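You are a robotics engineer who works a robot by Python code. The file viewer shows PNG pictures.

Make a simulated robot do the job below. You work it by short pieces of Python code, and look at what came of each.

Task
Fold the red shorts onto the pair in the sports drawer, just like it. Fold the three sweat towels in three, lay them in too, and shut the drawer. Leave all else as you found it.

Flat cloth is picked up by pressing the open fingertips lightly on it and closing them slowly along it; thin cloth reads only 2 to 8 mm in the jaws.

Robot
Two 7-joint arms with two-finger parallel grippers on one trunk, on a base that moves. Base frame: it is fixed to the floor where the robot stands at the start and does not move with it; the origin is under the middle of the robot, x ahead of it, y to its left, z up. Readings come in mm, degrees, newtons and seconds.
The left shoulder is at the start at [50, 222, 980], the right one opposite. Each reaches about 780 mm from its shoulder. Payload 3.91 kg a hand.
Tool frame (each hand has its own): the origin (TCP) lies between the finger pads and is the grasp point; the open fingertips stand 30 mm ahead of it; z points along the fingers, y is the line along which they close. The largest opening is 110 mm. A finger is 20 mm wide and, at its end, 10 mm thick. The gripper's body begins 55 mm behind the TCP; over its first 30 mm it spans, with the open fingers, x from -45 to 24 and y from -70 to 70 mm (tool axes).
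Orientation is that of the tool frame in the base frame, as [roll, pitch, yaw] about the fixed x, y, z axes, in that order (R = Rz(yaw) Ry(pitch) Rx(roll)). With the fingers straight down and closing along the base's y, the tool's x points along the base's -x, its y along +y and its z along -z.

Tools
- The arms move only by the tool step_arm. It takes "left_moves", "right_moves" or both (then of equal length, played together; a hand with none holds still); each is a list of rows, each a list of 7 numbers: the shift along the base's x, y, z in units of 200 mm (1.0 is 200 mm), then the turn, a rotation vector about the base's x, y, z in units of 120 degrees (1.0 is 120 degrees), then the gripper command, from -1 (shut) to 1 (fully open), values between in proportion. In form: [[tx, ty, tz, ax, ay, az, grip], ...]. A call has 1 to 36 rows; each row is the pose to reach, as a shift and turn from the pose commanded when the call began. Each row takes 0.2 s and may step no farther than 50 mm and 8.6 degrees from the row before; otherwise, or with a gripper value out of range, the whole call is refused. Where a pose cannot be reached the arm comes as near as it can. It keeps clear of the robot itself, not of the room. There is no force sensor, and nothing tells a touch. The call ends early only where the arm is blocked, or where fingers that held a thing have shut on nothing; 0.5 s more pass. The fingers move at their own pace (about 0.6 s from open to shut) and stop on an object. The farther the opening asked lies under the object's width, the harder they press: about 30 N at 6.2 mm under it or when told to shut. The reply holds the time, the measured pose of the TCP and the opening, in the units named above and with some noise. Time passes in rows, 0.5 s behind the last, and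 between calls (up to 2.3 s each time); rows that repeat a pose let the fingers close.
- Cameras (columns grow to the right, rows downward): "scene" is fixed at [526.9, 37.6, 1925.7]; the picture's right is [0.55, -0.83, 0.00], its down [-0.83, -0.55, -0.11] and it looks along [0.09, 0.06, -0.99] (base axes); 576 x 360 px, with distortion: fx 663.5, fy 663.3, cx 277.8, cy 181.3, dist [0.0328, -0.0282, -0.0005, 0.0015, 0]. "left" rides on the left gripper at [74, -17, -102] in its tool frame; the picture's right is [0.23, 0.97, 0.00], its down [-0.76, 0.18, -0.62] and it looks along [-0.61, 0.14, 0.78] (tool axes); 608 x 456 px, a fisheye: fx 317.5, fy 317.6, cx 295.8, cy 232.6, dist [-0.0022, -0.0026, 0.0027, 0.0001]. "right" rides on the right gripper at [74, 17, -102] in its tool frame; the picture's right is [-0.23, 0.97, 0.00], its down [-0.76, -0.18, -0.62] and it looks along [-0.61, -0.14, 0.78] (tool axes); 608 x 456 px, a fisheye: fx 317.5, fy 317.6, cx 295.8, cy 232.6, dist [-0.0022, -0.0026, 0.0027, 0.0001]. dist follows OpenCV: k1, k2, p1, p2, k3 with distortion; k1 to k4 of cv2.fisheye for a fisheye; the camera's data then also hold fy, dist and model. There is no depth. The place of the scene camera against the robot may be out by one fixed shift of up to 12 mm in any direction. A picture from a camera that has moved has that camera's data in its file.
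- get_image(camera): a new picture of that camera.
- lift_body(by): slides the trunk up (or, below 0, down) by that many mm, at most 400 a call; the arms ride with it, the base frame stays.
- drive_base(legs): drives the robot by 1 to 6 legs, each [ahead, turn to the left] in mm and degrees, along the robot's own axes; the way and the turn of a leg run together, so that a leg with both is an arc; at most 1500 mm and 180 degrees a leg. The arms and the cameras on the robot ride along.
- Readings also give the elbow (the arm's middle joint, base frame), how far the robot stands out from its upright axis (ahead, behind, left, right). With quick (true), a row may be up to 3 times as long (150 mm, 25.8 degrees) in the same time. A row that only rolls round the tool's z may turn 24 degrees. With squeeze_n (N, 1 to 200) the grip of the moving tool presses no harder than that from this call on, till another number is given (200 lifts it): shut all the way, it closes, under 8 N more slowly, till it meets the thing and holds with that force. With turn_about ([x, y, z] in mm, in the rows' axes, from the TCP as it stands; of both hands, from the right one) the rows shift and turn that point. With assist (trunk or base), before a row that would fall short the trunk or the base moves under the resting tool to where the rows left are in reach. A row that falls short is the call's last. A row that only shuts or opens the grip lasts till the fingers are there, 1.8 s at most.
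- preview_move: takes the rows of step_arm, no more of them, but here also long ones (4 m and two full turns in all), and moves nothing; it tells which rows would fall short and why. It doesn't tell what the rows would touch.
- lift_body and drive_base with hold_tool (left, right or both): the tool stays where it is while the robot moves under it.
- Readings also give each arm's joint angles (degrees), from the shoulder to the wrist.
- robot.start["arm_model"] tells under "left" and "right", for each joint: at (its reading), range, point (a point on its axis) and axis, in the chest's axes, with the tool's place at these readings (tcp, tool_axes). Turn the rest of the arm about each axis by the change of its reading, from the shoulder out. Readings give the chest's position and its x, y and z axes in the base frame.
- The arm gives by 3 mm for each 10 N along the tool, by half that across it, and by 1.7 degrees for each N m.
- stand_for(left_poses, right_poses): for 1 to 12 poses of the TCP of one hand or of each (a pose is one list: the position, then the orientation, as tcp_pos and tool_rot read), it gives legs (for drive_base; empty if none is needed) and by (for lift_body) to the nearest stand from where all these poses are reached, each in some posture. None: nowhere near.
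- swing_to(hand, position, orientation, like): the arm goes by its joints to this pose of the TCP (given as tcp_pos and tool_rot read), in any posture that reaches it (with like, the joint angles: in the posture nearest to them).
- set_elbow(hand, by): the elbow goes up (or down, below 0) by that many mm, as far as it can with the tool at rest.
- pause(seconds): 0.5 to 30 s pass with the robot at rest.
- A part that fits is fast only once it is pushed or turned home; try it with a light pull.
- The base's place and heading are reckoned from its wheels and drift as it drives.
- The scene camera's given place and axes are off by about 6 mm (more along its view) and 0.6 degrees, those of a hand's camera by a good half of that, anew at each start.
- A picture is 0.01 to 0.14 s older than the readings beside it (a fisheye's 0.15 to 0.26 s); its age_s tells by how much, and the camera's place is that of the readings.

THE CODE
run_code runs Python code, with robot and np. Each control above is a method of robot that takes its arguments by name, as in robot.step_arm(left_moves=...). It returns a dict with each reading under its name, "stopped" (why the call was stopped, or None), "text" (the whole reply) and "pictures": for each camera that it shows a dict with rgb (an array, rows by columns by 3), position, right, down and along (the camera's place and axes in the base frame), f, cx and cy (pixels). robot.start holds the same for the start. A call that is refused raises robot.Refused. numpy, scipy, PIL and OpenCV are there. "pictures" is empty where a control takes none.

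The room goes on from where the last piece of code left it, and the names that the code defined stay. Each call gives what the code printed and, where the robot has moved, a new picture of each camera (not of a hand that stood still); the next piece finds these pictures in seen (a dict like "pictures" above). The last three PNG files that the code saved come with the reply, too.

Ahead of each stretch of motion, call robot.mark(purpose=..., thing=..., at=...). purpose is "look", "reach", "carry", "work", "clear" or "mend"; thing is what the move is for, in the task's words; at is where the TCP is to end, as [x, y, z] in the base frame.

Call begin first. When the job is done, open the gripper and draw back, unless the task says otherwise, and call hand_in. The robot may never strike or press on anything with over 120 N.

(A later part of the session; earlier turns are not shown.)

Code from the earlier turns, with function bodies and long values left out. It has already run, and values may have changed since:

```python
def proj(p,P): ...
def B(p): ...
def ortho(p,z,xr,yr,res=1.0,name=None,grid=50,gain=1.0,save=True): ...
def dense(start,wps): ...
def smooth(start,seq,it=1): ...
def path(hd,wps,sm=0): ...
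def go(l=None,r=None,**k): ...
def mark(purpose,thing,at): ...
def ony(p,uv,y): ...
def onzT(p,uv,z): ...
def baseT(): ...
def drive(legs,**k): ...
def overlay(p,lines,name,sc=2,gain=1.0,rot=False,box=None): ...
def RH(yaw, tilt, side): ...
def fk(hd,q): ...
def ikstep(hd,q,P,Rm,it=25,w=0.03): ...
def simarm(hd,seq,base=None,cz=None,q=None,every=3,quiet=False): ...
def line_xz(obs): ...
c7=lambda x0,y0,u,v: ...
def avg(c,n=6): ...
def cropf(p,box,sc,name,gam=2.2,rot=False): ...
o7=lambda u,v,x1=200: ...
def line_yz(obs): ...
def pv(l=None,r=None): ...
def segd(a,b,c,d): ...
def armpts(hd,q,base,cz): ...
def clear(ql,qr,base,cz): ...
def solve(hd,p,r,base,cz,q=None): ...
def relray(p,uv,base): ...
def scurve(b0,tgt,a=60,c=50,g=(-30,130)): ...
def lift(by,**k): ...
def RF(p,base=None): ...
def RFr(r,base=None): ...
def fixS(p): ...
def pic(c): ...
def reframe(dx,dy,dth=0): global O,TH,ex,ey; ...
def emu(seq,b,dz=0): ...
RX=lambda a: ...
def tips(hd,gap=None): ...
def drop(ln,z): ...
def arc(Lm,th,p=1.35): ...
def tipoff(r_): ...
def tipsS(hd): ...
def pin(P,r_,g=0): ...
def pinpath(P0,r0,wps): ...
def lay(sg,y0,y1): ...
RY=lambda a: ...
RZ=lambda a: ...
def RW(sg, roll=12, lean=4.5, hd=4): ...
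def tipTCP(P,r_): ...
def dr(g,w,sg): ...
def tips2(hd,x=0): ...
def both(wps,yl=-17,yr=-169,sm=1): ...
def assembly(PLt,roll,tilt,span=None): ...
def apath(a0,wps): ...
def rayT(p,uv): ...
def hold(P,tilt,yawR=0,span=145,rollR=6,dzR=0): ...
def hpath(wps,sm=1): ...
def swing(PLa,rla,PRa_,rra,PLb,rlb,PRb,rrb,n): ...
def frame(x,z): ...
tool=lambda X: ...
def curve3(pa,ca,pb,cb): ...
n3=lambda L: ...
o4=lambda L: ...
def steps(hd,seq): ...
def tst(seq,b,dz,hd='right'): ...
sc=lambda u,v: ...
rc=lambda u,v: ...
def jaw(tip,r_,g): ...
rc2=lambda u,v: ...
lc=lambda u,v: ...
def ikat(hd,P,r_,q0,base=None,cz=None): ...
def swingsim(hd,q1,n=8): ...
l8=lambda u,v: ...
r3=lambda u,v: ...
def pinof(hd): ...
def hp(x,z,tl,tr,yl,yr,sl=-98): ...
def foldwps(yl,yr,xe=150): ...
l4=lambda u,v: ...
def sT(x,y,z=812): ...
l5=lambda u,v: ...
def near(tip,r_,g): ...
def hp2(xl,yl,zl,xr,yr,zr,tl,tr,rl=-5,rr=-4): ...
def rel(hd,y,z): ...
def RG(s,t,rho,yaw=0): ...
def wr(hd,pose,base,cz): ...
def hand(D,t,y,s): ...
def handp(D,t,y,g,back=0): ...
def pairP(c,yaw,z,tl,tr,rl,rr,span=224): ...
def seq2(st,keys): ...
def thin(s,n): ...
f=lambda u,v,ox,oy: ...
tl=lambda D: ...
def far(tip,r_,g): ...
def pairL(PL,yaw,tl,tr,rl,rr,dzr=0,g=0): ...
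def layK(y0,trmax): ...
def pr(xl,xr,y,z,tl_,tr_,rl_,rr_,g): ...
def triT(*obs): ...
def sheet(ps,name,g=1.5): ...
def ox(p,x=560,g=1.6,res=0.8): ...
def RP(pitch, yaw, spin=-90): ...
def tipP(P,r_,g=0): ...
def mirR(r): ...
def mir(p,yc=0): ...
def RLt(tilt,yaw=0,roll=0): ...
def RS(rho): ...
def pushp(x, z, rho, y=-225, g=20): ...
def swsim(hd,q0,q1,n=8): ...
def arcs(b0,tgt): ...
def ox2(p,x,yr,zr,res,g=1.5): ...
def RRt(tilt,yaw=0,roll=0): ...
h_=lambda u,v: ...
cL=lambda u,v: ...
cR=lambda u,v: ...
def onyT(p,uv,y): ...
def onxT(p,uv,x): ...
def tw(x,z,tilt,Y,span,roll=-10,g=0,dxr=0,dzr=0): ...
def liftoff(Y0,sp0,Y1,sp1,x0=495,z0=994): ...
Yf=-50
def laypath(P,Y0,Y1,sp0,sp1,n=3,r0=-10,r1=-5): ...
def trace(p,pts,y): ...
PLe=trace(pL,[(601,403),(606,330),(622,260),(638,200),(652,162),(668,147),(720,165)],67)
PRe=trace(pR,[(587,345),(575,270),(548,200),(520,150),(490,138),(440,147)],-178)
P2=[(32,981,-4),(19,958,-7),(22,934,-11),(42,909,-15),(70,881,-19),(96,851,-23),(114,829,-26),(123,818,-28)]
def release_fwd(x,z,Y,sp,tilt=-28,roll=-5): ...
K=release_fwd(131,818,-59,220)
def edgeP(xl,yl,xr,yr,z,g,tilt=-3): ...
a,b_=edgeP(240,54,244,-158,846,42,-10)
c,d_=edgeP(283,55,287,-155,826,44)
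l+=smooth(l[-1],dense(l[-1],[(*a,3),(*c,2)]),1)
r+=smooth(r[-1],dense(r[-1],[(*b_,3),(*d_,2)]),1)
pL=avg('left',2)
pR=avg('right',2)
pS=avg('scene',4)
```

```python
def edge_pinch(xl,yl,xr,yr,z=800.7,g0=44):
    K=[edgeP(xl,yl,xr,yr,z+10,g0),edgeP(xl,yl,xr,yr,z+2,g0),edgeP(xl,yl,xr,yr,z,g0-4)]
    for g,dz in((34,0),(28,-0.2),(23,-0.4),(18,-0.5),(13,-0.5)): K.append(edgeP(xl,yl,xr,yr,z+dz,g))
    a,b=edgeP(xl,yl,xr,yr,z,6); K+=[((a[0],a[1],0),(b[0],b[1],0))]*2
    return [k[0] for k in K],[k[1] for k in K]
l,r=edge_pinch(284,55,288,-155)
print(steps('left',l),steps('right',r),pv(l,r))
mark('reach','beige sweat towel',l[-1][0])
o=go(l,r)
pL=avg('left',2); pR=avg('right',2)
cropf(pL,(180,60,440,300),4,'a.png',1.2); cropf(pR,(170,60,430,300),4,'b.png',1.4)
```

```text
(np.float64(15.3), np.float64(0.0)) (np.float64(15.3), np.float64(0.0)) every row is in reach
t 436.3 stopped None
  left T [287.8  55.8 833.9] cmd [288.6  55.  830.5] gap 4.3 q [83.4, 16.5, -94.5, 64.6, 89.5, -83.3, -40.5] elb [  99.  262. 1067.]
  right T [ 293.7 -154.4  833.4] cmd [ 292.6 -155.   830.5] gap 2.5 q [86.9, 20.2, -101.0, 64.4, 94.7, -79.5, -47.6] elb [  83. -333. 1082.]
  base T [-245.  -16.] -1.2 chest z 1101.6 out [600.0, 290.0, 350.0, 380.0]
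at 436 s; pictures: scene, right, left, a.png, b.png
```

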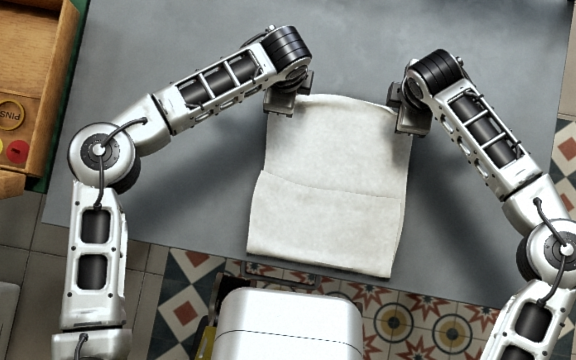

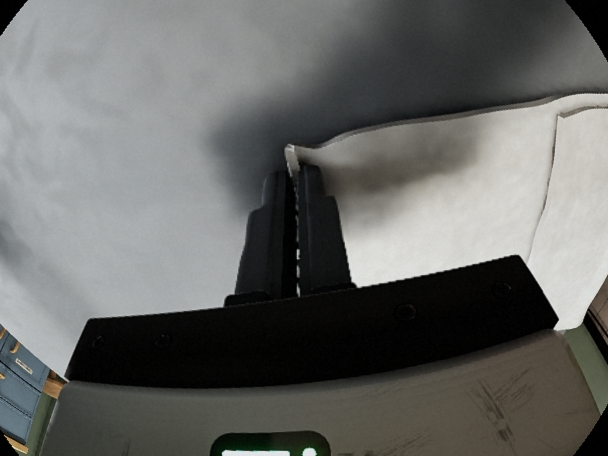

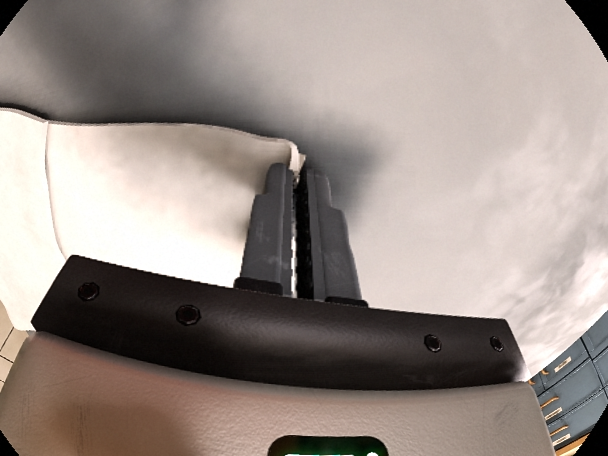

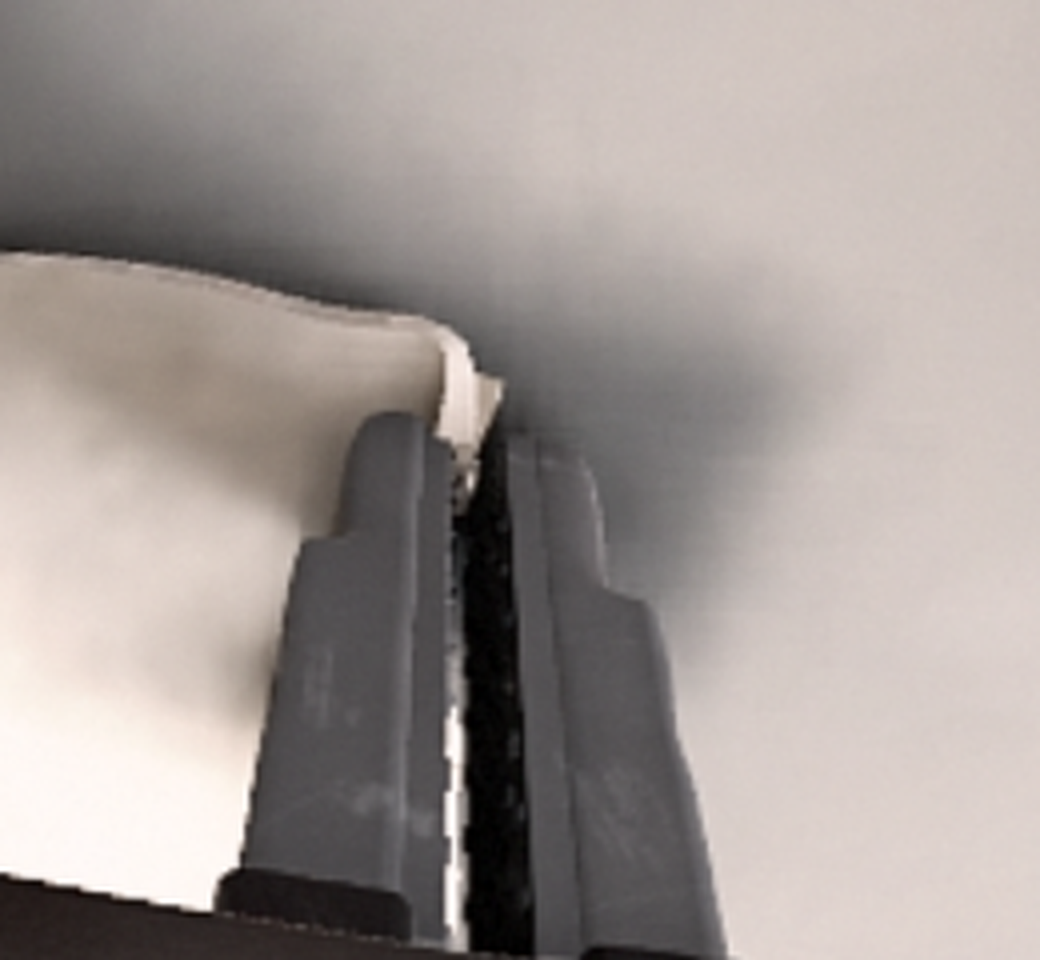

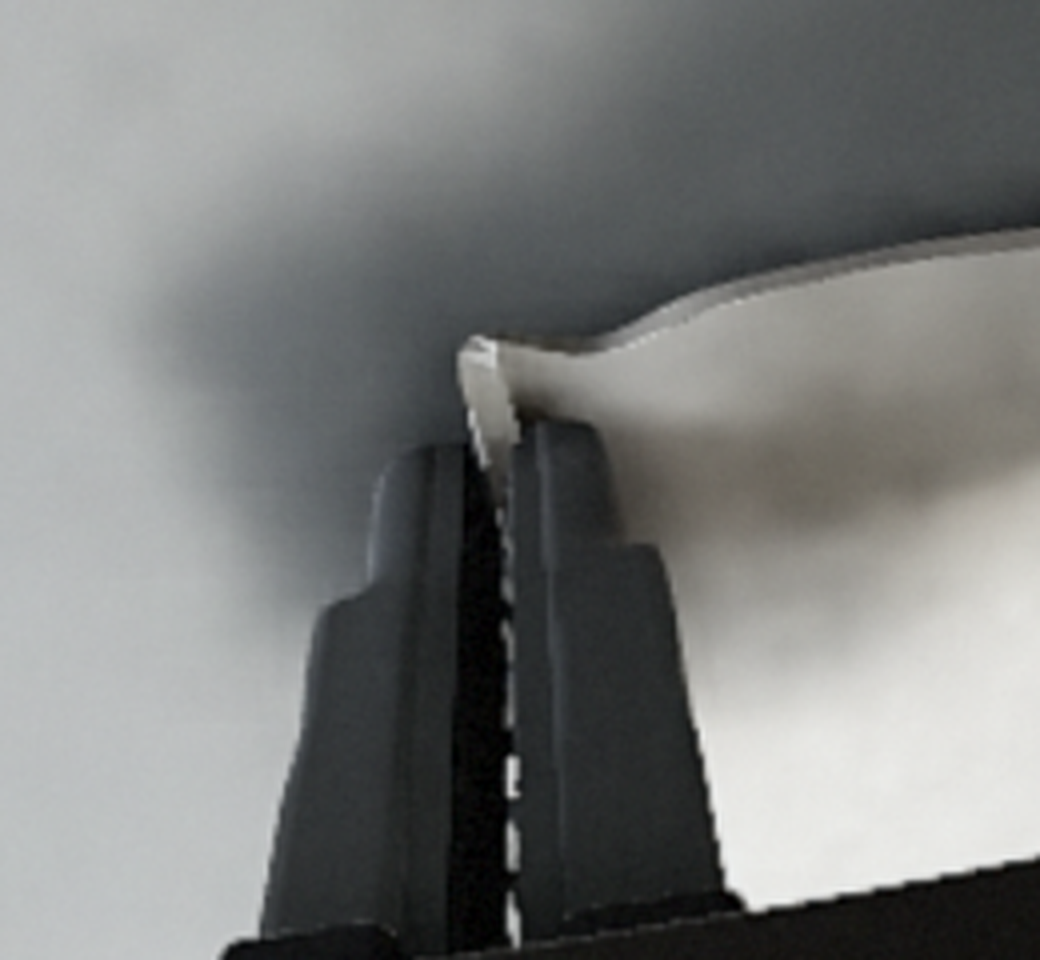

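```python
def foldB(x0l,x0r,yl,yr,x1l,x1r,dy,zend,zc=806,h=112):
    K=[]
    for a,t in [(9,-2),(24,1),(43,5),(63,9),(83,13),(103,17),(123,21),(143,24),(160,27),(180,28)]:
        s=(1-np.cos(np.radians(a)))/2; z=805+(zend-805)*s+(h-(zend-805)*0.35)*np.sin(np.radians(a))
        if a==160: z-=4
        K.append((pin((x0l+(x1l-x0l)*s,yl+dy*s,z),RLt(t)),pin((x0r+(x1r-x0r)*s,yr+dy*s,z),RRt(t))))
    return [k[0] for k in K],[k[1] for k in K]
l,r=foldB(287,291,55,-155,42,46,-7,825)
print([ (p+tipoff(r_)).round(0) for p,r_,g in l]); print(steps('left',l),steps('right',r),pv(l,r)); simarm('left',l)
```

```text
[array([285.,  55., 822.]), array([276.,  55., 849.]), array([254.,  54., 879.]), array([220.,  53., 904.]), array([179.,  52., 918.]), array([137.,  51., 920.]), array([ 98.,  50., 909.]), array([ 67.,  49., 886.]), array([ 49.,  48., 856.]), array([ 42.,  48., 825.])]
(np.float64(44.6), np.float64(4.0)) (np.float64(44.6), np.float64(4.0)) left hand would fall short: row 9 (row 9: joint 4 at its end (1 is at the shoulder); short by 12.0 mm and 1.0 degrees; the last pose is in reach with the trunk moved by 50.0 mm; with assist the robot looks for a place from which the rows are in reach)
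right hand would fall short: row 8, 9, 10 (row 8: joint 4 at its end (1 is at the shoulder); short by 19.0 mm and 1.0 degrees; the last pose is in reach with the trunk moved by 100.0 mm; with assist the robot looks for a place from which the rows are in reach)
0 [286.  55. 848.] [ 85.  17. -94.  67.  89. -84. -39.] err 0 0 elb [ 100.  267. 1073.]
3 [216.  53. 930.] [ 95.  28. -93. 100.  85. -86. -17.] err 0 0 elb [  83.  323. 1122.]
6 [ 88.  50. 933.] [101.  30. -98. 135.  75. -88.  17.] err 0 0 elb [  76.  330. 1149.]
9 [ 30.  48. 848.] [  94.   17. -117.  143.   50.  -91.   43.] err 0 0 elb [ 101.  268. 1112.]
at 436 s; pictures: scene
```

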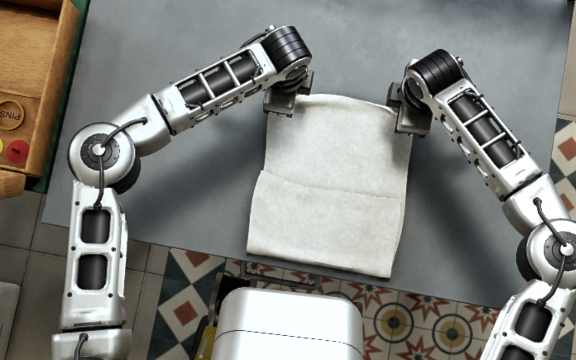

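```python
def foldB(x0l,x0r,yl,yr,x1l,x1r,dy,zend,h=112,z0=805,tend=10):
    K=[]
    for a in [9,24,43,63,83,103,123,143,160,172,180]:
        t=-3+(tend+3)*a/180
        s=(1-np.cos(np.radians(a)))/2; z=z0+(zend-z0)*s+(h-(zend-z0)*0.35)*np.sin(np.radians(a))*(1-0.25*s**3)
        K.append((pin((x0l+(x1l-x0l)*s,yl+dy*s,z),RLt(t)),pin((x0r+(x1r-x0r)*s,yr+dy*s,z),RRt(t))))
    return [k[0] for k in K],[k[1] for k in K]
l,r=foldB(287,291,55,-155,44,48,-7,824)
print([ (p+tipoff(r_)).round(0) for p,r_,g in l]); print(steps('left',l),steps('right',r),pv(l,r))
if 'every row' in pv(l,r):
    mark('work','beige sweat towel',l[-1][0])
    o=go(l,r)
    pL=avg('left',2); pR=avg('right',2); pS=avg('scene',4)
    ortho(pS,814,(-50,250),(-250,150),0.4,'c.png',gain=1.0)
    cropf(pL,(0,0,608,456),2,'a.png',1.0); cropf(pR,(0,0,608,456),2,'b.png',1.0)
```

```text
[array([286.,  55., 822.]), array([276.,  55., 849.]), array([254.,  54., 879.]), array([221.,  53., 904.]), array([180.,  52., 916.]), array([138.,  51., 913.]), array([ 99.,  50., 898.]), array([ 68.,  49., 874.]), array([ 51.,  48., 851.]), array([ 45.,  48., 835.]), array([ 44.,  48., 824.])]
(np.float64(42.9), np.float64(1.4)) (np.float64(42.9), np.float64(1.4)) every row is in reach
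t 439.4 stopped None
  left T [ 38.2  49.  850.8] cmd [ 39.5  48.  849.6] gap 4.3 q [85.8, 29.4, -102.0, 135.9, 67.9, -86.2, 19.9] elb [  80.  326. 1078.]
  right T [  43.7 -161.8  850.1] cmd [  43.5 -162.   849.6] gap 2.5 q [91.2, 44.9, -108.3, 140.4, 67.1, -79.4, 7.3] elb [  19. -444. 1100.]
  base T [-245.  -16.] -1.2 chest z 1101.6 out [380.0, 290.0, 410.0, 480.0]
at 439 s; pictures: scene, right, left, c.png, a.png, b.png
```

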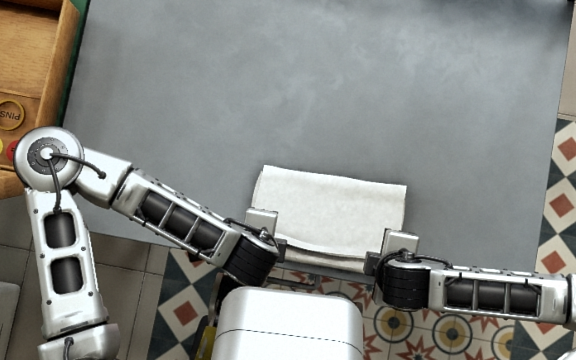

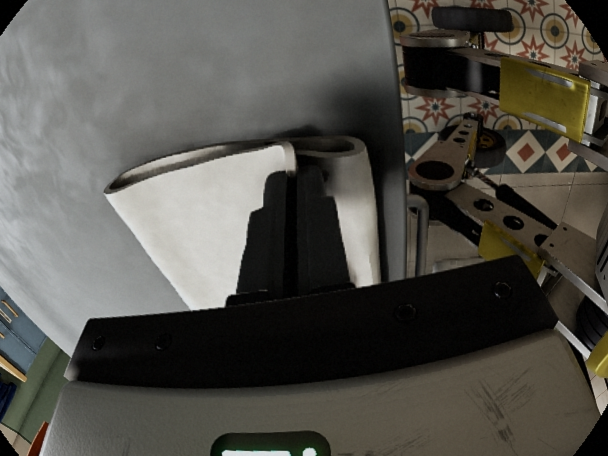

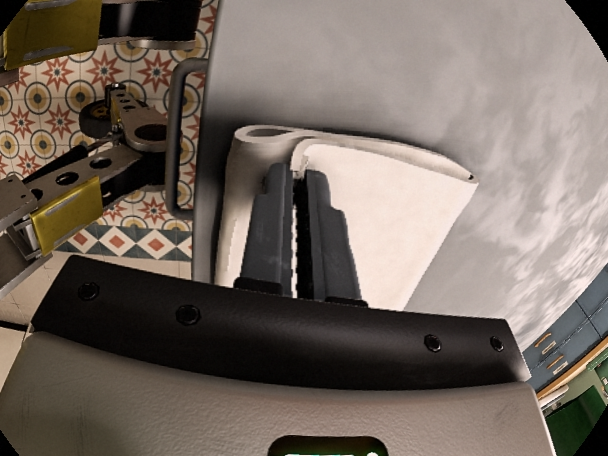

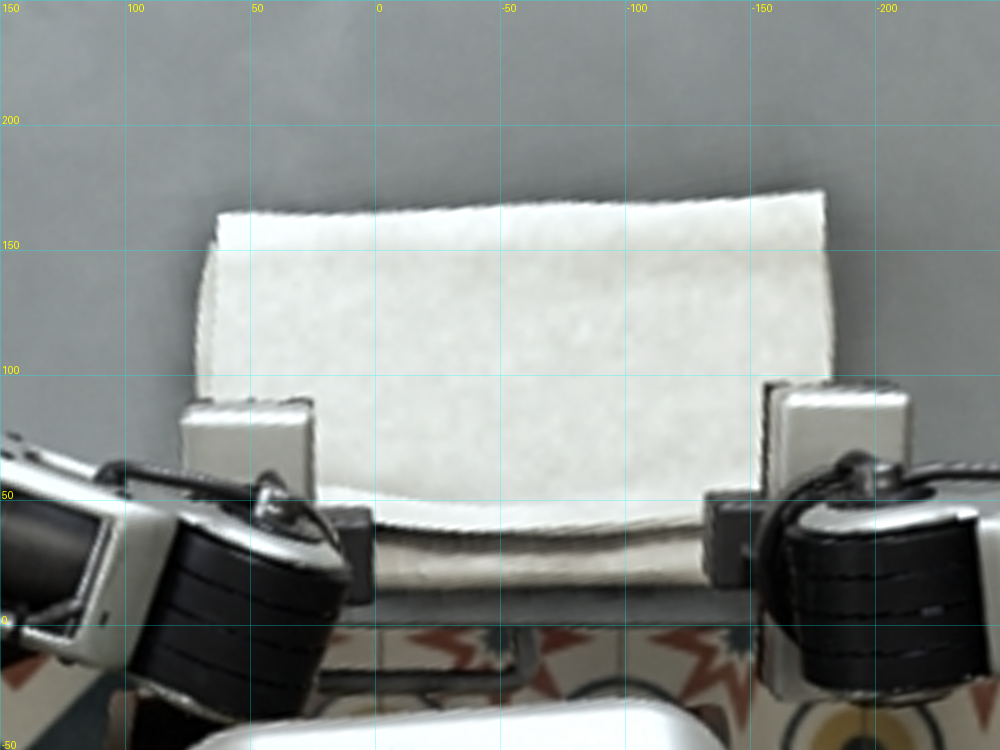

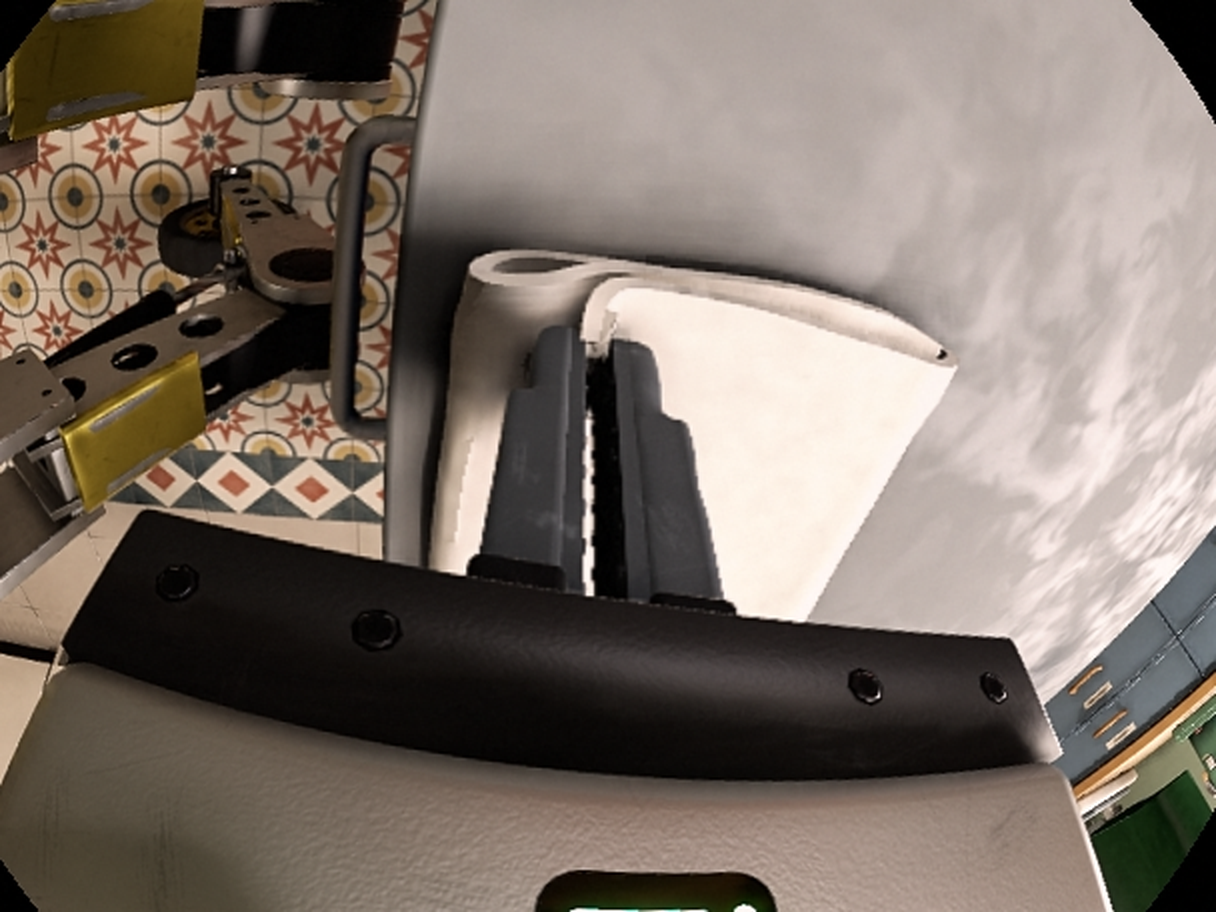

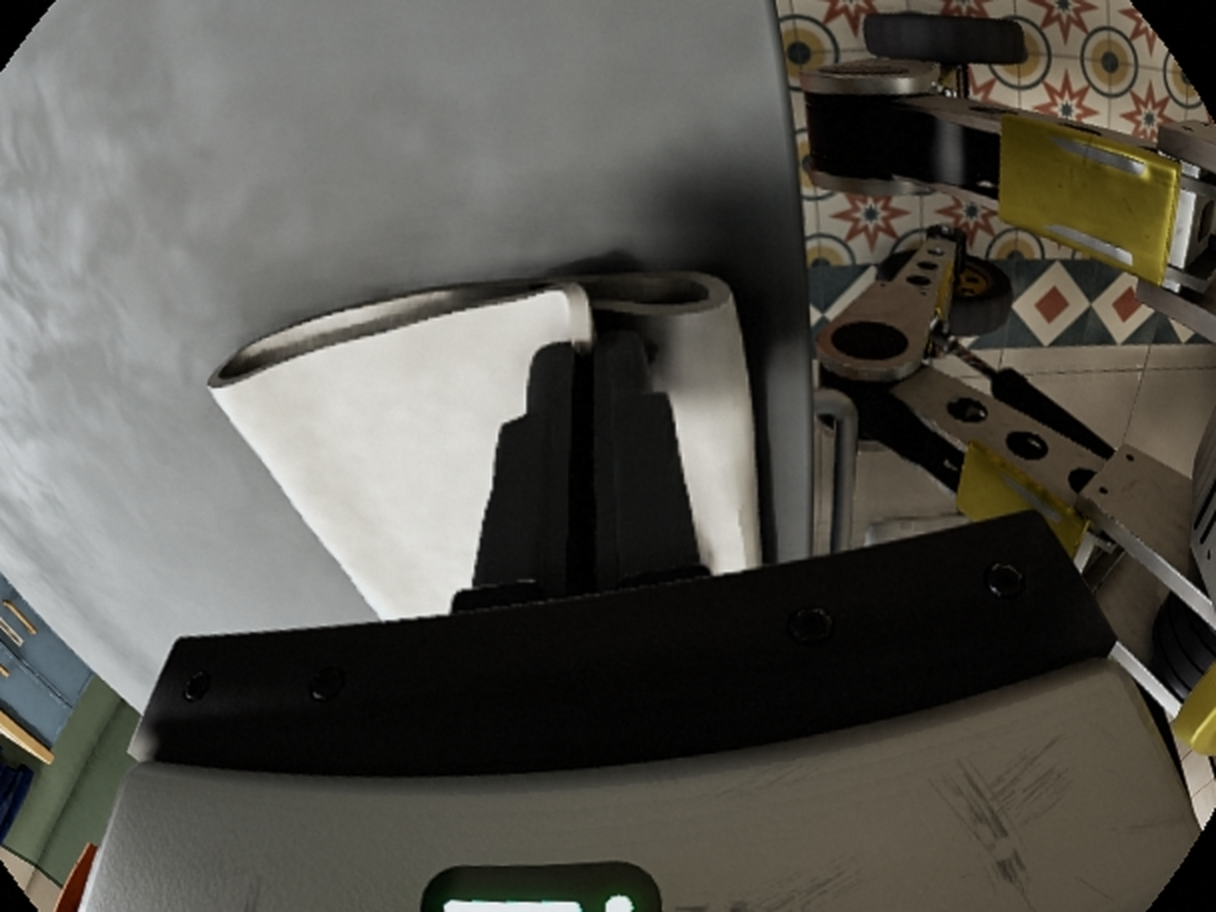

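```python
def release_back(xl,xr,yl,yr,z):
    return [(pin((xl+dx,yl,z+dz),RLt(t),g),pin((xr+dx,yr,z+dz),RRt(t),g)) for dx,dz,t,g in [(-3,2,9,0),(-6,4,8,14),(-14,7,6,22),(-25,10,3,24),(-34,22,0,24),(-30,50,0,24),(-15,85,3,24)]]
K=release_back(44,48,48,-162,824); l=[k[0] for k in K]; r=[k[1] for k in K]
print(steps('left',l),steps('right',r),pv(l,r))
if 'every row' in pv(l,r):
    mark('clear','beige sweat towel',l[-1][0])
    o=go(l,r)
    pL=avg('left',2); pR=avg('right',2); pS=avg('scene',4)
    ortho(pS,814,(-50,250),(-250,150),0.4,'c.png',gain=1.0)
    cropf(pL,(0,0,608,456),2,'a.png',1.0); cropf(pR,(0,0,608,456),2,'b.png',1.0)
```

```text
(np.float64(37.5), np.float64(3.0)) (np.float64(37.5), np.float64(3.0)) every row is in reach
t 441.3 stopped None
  left T [ 26.4  48.8 935.9] cmd [ 27.6  48.  935. ] gap 25.2 q [95.0, 30.7, -88.6, 135.4, 92.9, -90.6, 16.1] elb [  77.  331. 1125.]
  right T [  31.9 -161.9  935.9] cmd [  31.6 -162.   935. ] gap 24.5 q [103.3, 46.6, -97.1, 140.1, 94.7, -84.8, 1.5] elb [   8. -450. 1149.]
  base T [-245.  -16.] -1.2 chest z 1101.4 out [370.0, 290.0, 410.0, 490.0]
at 441 s; pictures: scene, right, left, c.png, a.png, b.png
```

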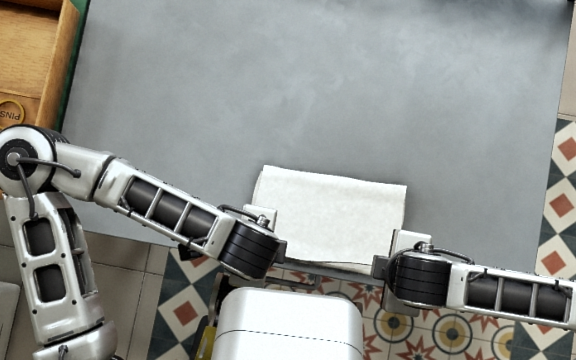

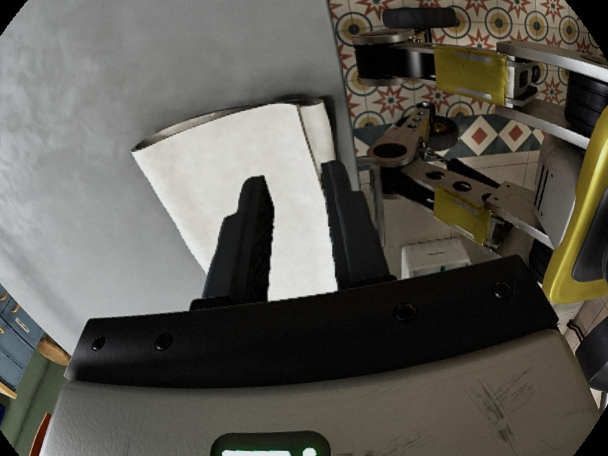

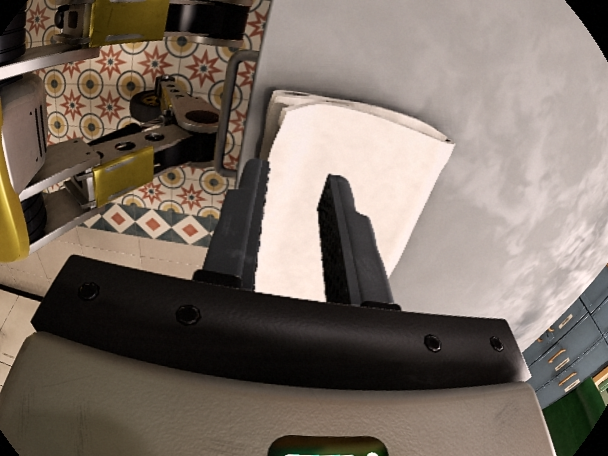

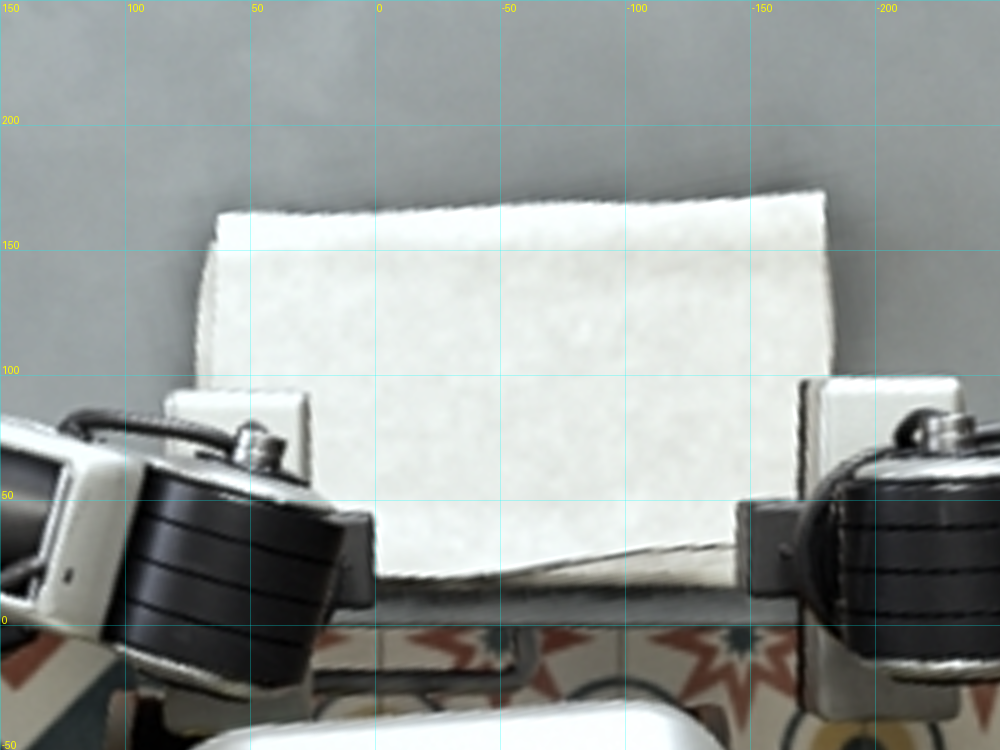

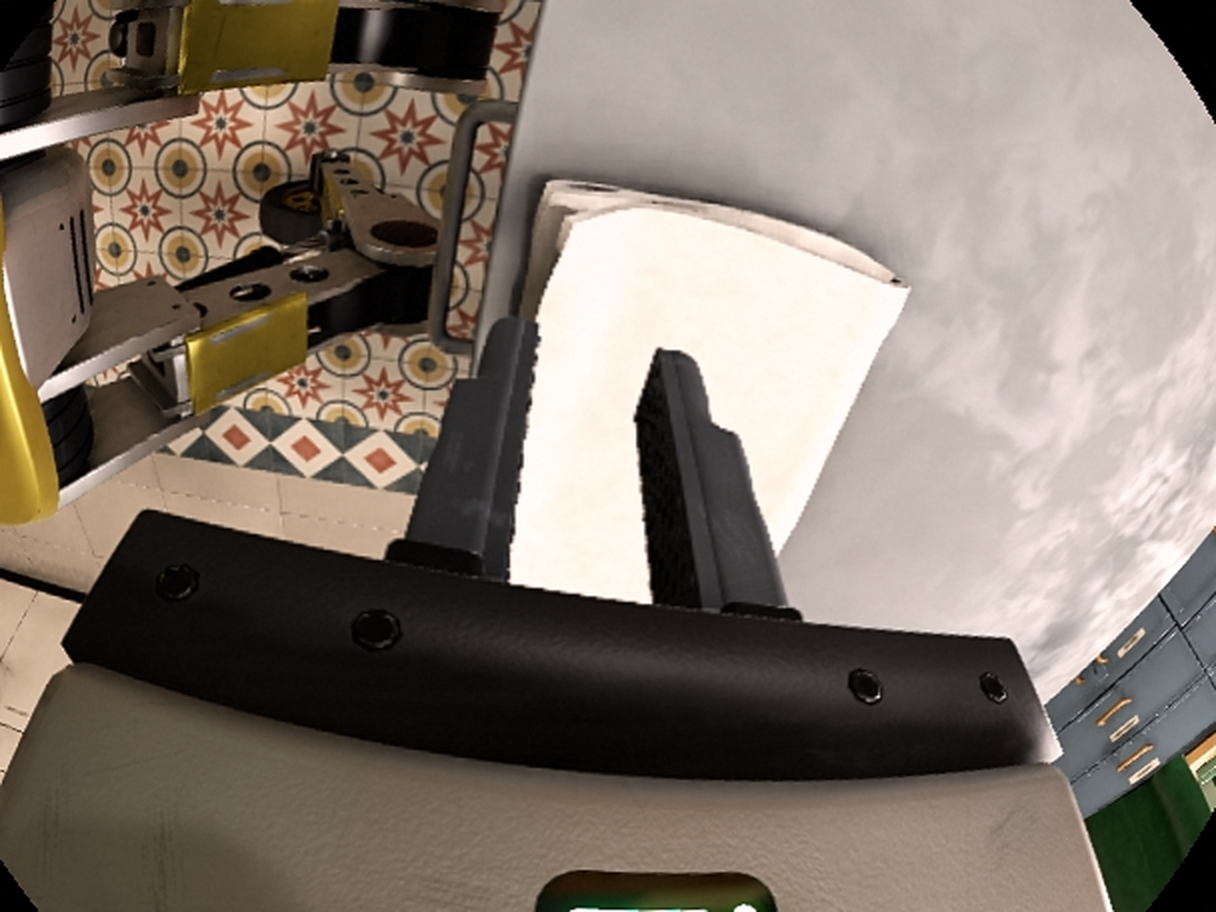

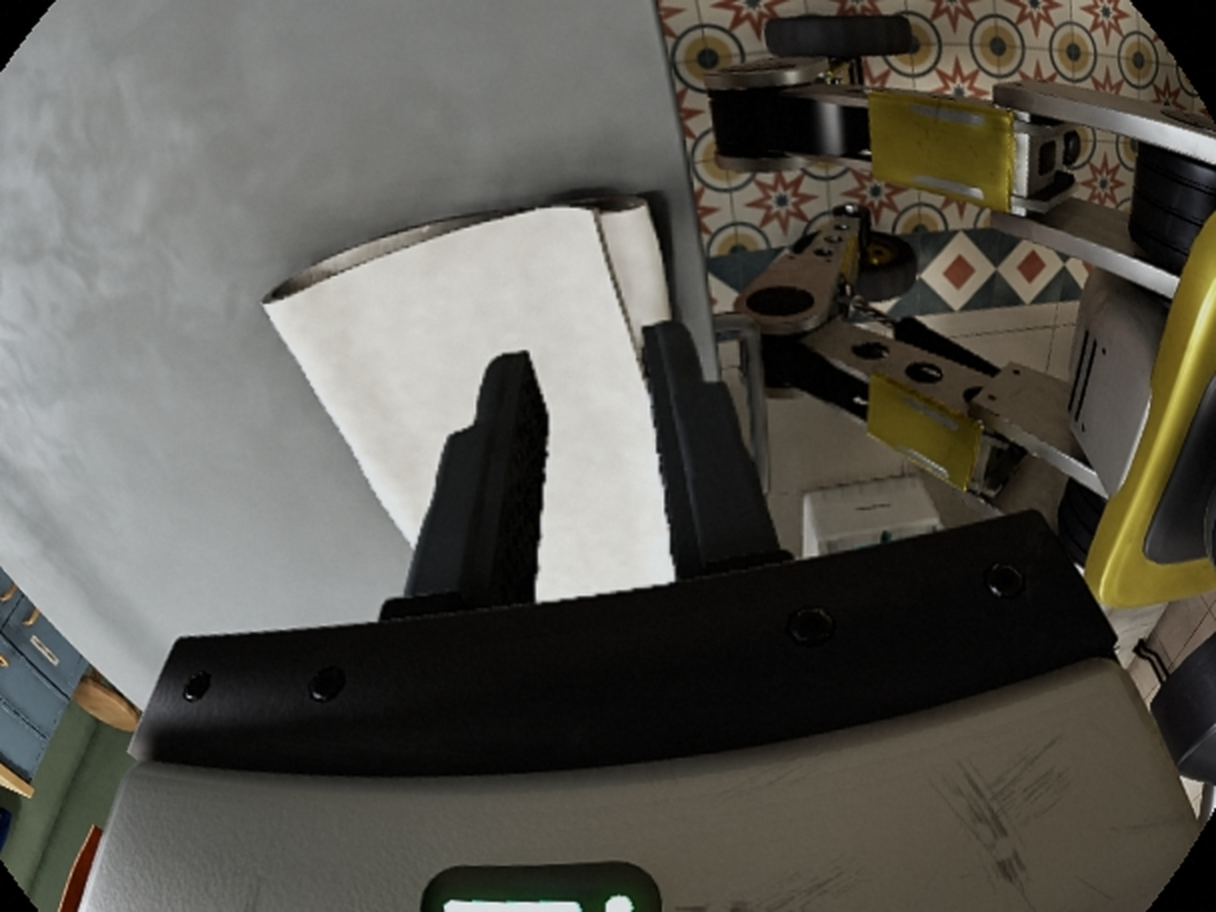

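```python
pL=avg('left',6); pR=avg('right',6)
cropf(pL,(250,70,370,170),8,'a.png',0.6); cropf(pR,(240,80,360,190),8,'b.png',1.0)
ortho(pR,818,(-20,200),(-220,-20),0.25,'c.png',gain=1.0)
print(triT((pL,h_(908,288)),(pS,tuple(proj(pS,B(np.array([[165,63,814.]])))[0]))),triT((pR,h_(263,302)),(pS,tuple(proj(pS,B(np.array([[174,-179,814.]])))[0]))))
```

```text
(array([166.,  65., 812.]), [1.6, 1.6]) (array([ 173., -177.,  825.]), [0.2, 0.2])
at 441 s; pictures: a.png, b.png, c.png
```

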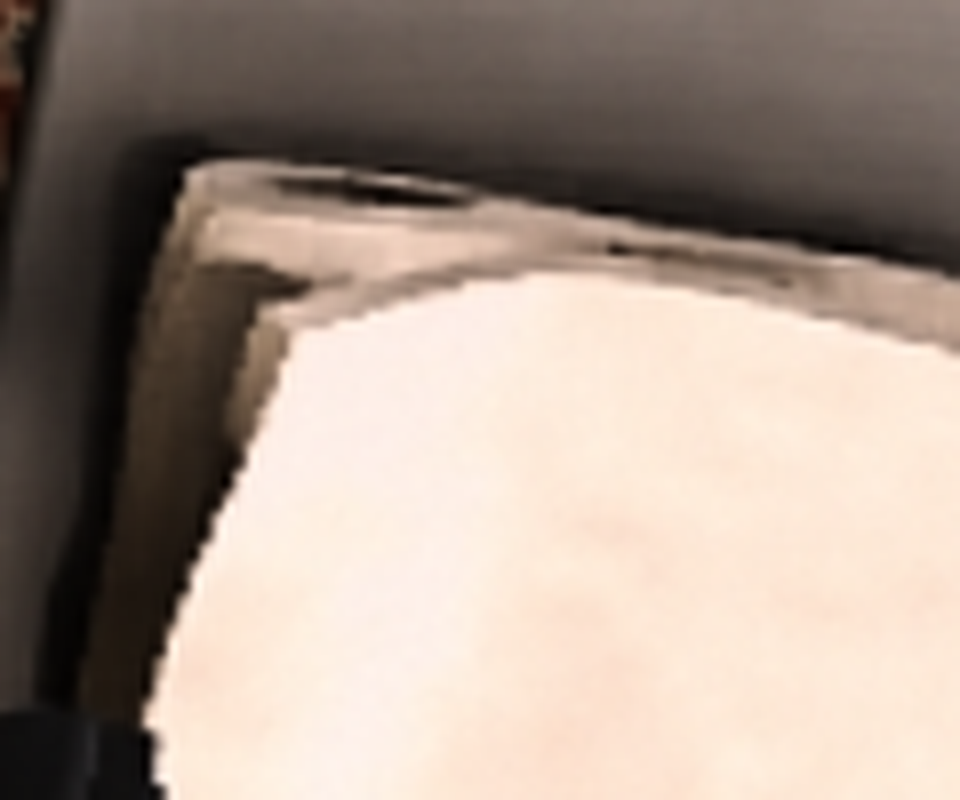

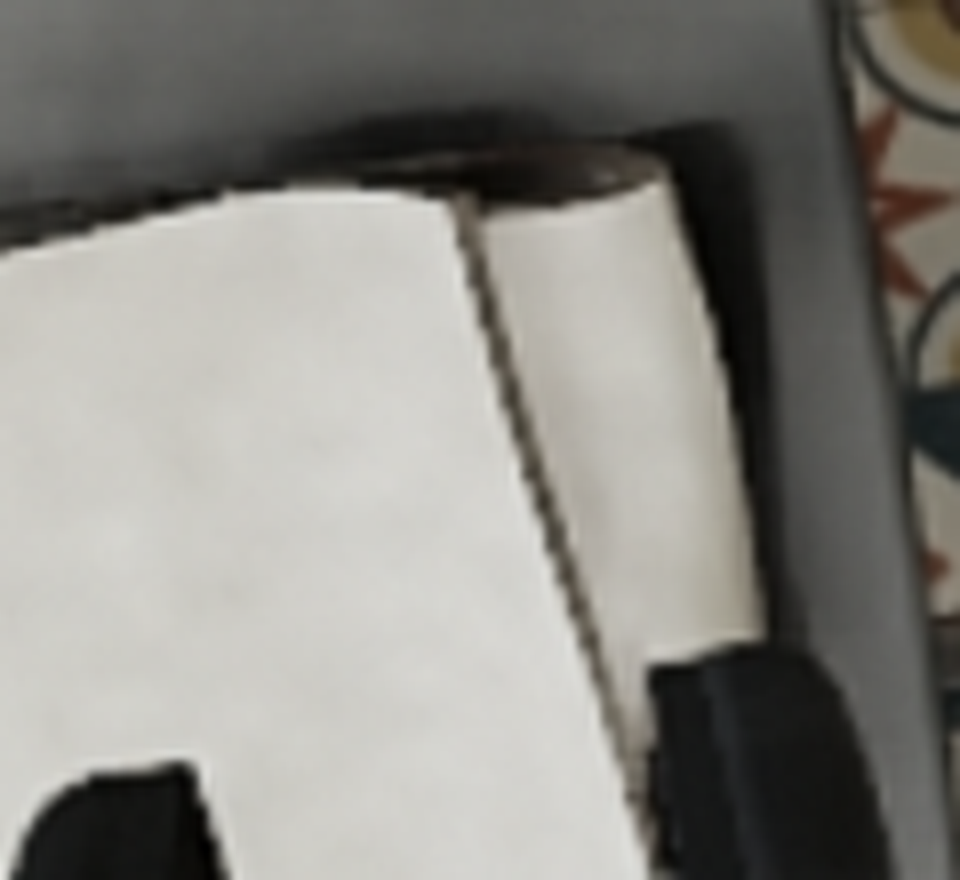

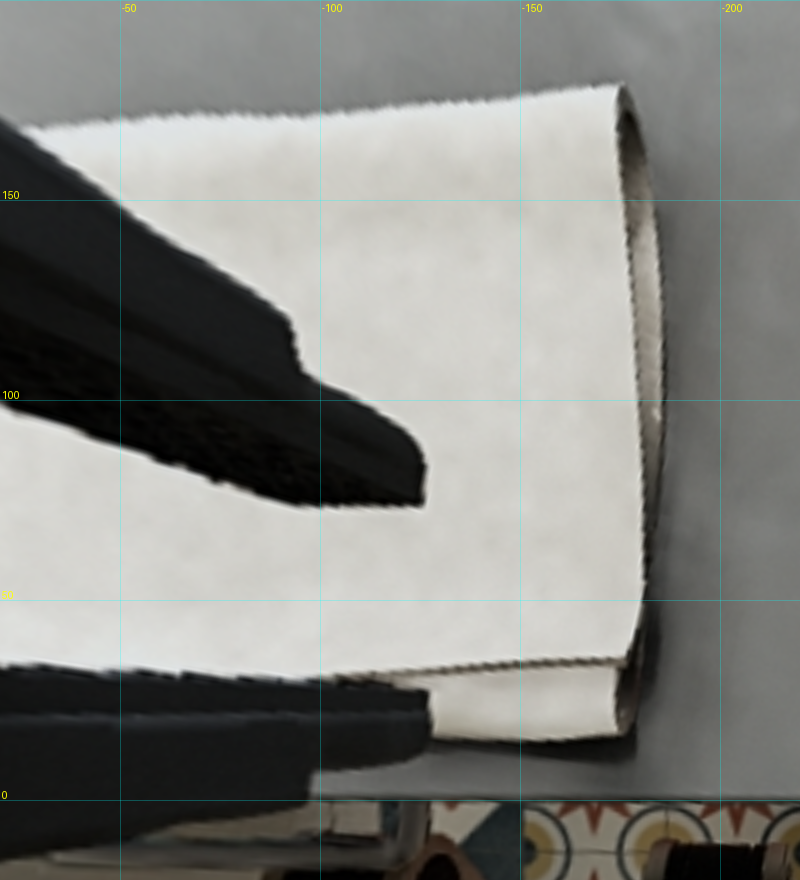

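```python
rlg=RLt(105,-17)
l=path('left',[(np.array([120,62,975.]),RLt(22,-2),40,3),(*jaw((455,66,945),rlg,95),11)],2)
r=path('right',[(np.array([120,-165,995.]),RRt(22,0),16,3),(*tipP((490,-176,1157),RRt(90,-5),12),11)],2)
print(steps('left',l),steps('right',r),pv(l,r)); simarm('left',l); simarm('right',r)
```

```text
(np.float64(33.9), np.float64(7.6)) (np.float64(35.6), np.float64(6.3)) every row is in reach
0 [ 58.  53. 948.] [ 99.  31. -90. 133.  90. -90.  13.] err 0 0 elb [  73.  338. 1143.]
3 [147.  63. 975.] [105.  36. -96. 131.  71. -85.   5.] err 0 0 elb [  57.  359. 1165.]
6 [227.  68. 978.] [  99.   40. -101.  128.   39.  -76.    3.] err 0 0 elb [  51.  377. 1134.]
9 [308.  72. 980.] [ 85.  42. -99. 117.   4. -63.   5.] err 0 0 elb [  47.  384. 1079.]
12 [389.  77. 982.] [ 70.  37. -90.  94. -37. -48.  23.] err 0 0 elb [  49.  362. 1017.]
13 [416.  78. 983.] [ 67.  32. -87.  82. -55. -44.  35.] err 0 0 elb [ 54. 342. 999.]
0 [  61. -163.  955.] [106.  48. -96. 138.  92. -86.  -1.] err 0 0 elb [   3. -450. 1158.]
3 [ 151. -166. 1009.] [110.  48. -95. 131.  79. -85.  -8.] err 0 0 elb [-1.000e+00 -4.500e+02  1.175e+03]
6 [ 244. -170. 1054.] [108.  47. -94. 121.  61. -77. -14.] err 0 0 elb [   4. -446. 1170.]
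9 [ 336. -174. 1098.] [103.  43. -91. 108.  41. -65. -17.] err 0 0 elb [  21. -434. 1152.]
12 [ 429. -177. 1142.] [ 95.  36. -86.  89.  19. -49. -15.] err 0 0 elb [  48. -404. 1126.]
13 [ 460. -179. 1157.] [ 93.  32. -84.  79.  10. -42. -12.] err 0 0 elb [  59. -387. 1116.]
at 441 s; pictures: scene
```

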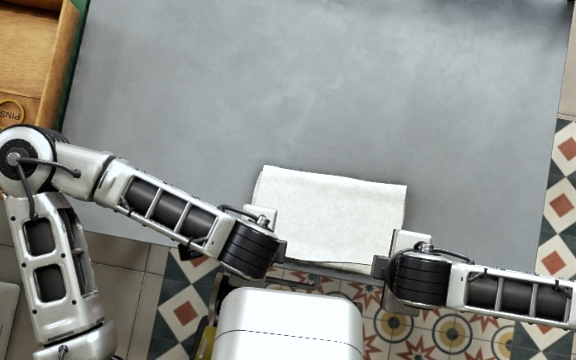

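```python
def toRailL(tip,yaw=-15):
    return path('left',[(np.array([125,35,975.]),RLt(22,2),40,3),(np.array([330,30,985.]),RLt(78,4),80,8),(*jaw(tip,RLt(105,yaw),95),4)],2)
l=toRailL((475,58,945))
r=path('right',[(np.array([120,-172,995.]),RRt(22,0),16,3),(*tipP((490,-176,1157),RRt(90,-5),12),12)],2)
print(steps('left',l),steps('right',r),pv(l,r)); q,w,E=simarm('left',l,every=2); print(E[:,1].max())
if 'every row' in pv(l,r) and E[:,1].max()<362 and max(steps('left',l)[1],steps('right',r)[1])<8.5:
    mark('reach','green sweat towel',r[-1][0])
    o=go(l,r)
    pL=avg('left',4); pR=avg('right',4)
    cropf(pL,(0,0,608,456),2,'a.png',1.5); cropf(pR,(0,0,608,456),2,'b.png',1.5)
```

```text
(np.float64(35.4), np.float64(8.2)) (np.float64(35.8), np.float64(6.3)) every row is in reach
0 [ 60.  44. 948.] [ 99.  29. -91. 132.  90. -90.  15.] err 0 0 elb [  78.  327. 1145.]
2 [122.  36. 970.] [106.  28. -95. 127.  81. -88.  12.] err 0 0 elb [  75.  320. 1173.]
4 [176.  34. 978.] [ 108.   26. -101.  124.   66.  -86.   13.] err 0 0 elb [  76.  312. 1182.]
6 [228.  32. 980.] [ 106.   24. -106.  120.   49.  -86.   16.] err 0 0 elb [  81.  304. 1175.]
8 [279.  31. 982.] [ 102.   22. -110.  114.   30.  -85.   18.] err 0 0 elb [  89.  295. 1154.]
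10 [330.  34. 984.] [  95.   22. -111.  105.   10.  -82.   18.] err 0 0 elb [  93.  295. 1119.]
12 [383.  49. 984.] [  87.   27. -109.   95.  -15.  -67.   23.] err 0 0 elb [  85.  316. 1078.]
14 [435.  69. 983.] [  78.   27. -103.   76.  -48.  -51.   43.] err 0 0 elb [  79.  317. 1038.]
327.37517236273453
t 444.9 stopped None
  left T [434.2  69.7 983.8] cmd [435.1  68.7 983.1] gap 95.0 q [87.5, 24.1, -119.9, 76.0, -40.9, -57.9, 52.3] elb [  89.  302. 1079.]
  right T [ 460.3 -178.9 1157.7] cmd [ 460.1 -178.6 1157. ] gap 12.6 q [98.5, 31.8, -92.7, 78.8, 10.3, -41.0, -4.9] elb [  56. -388. 1139.]
  base T [-245.  -16.] -1.2 chest z 1101.3 out [740.0, 290.0, 400.0, 430.0]
at 445 s; pictures: scene, right, left, a.png, b.png
```

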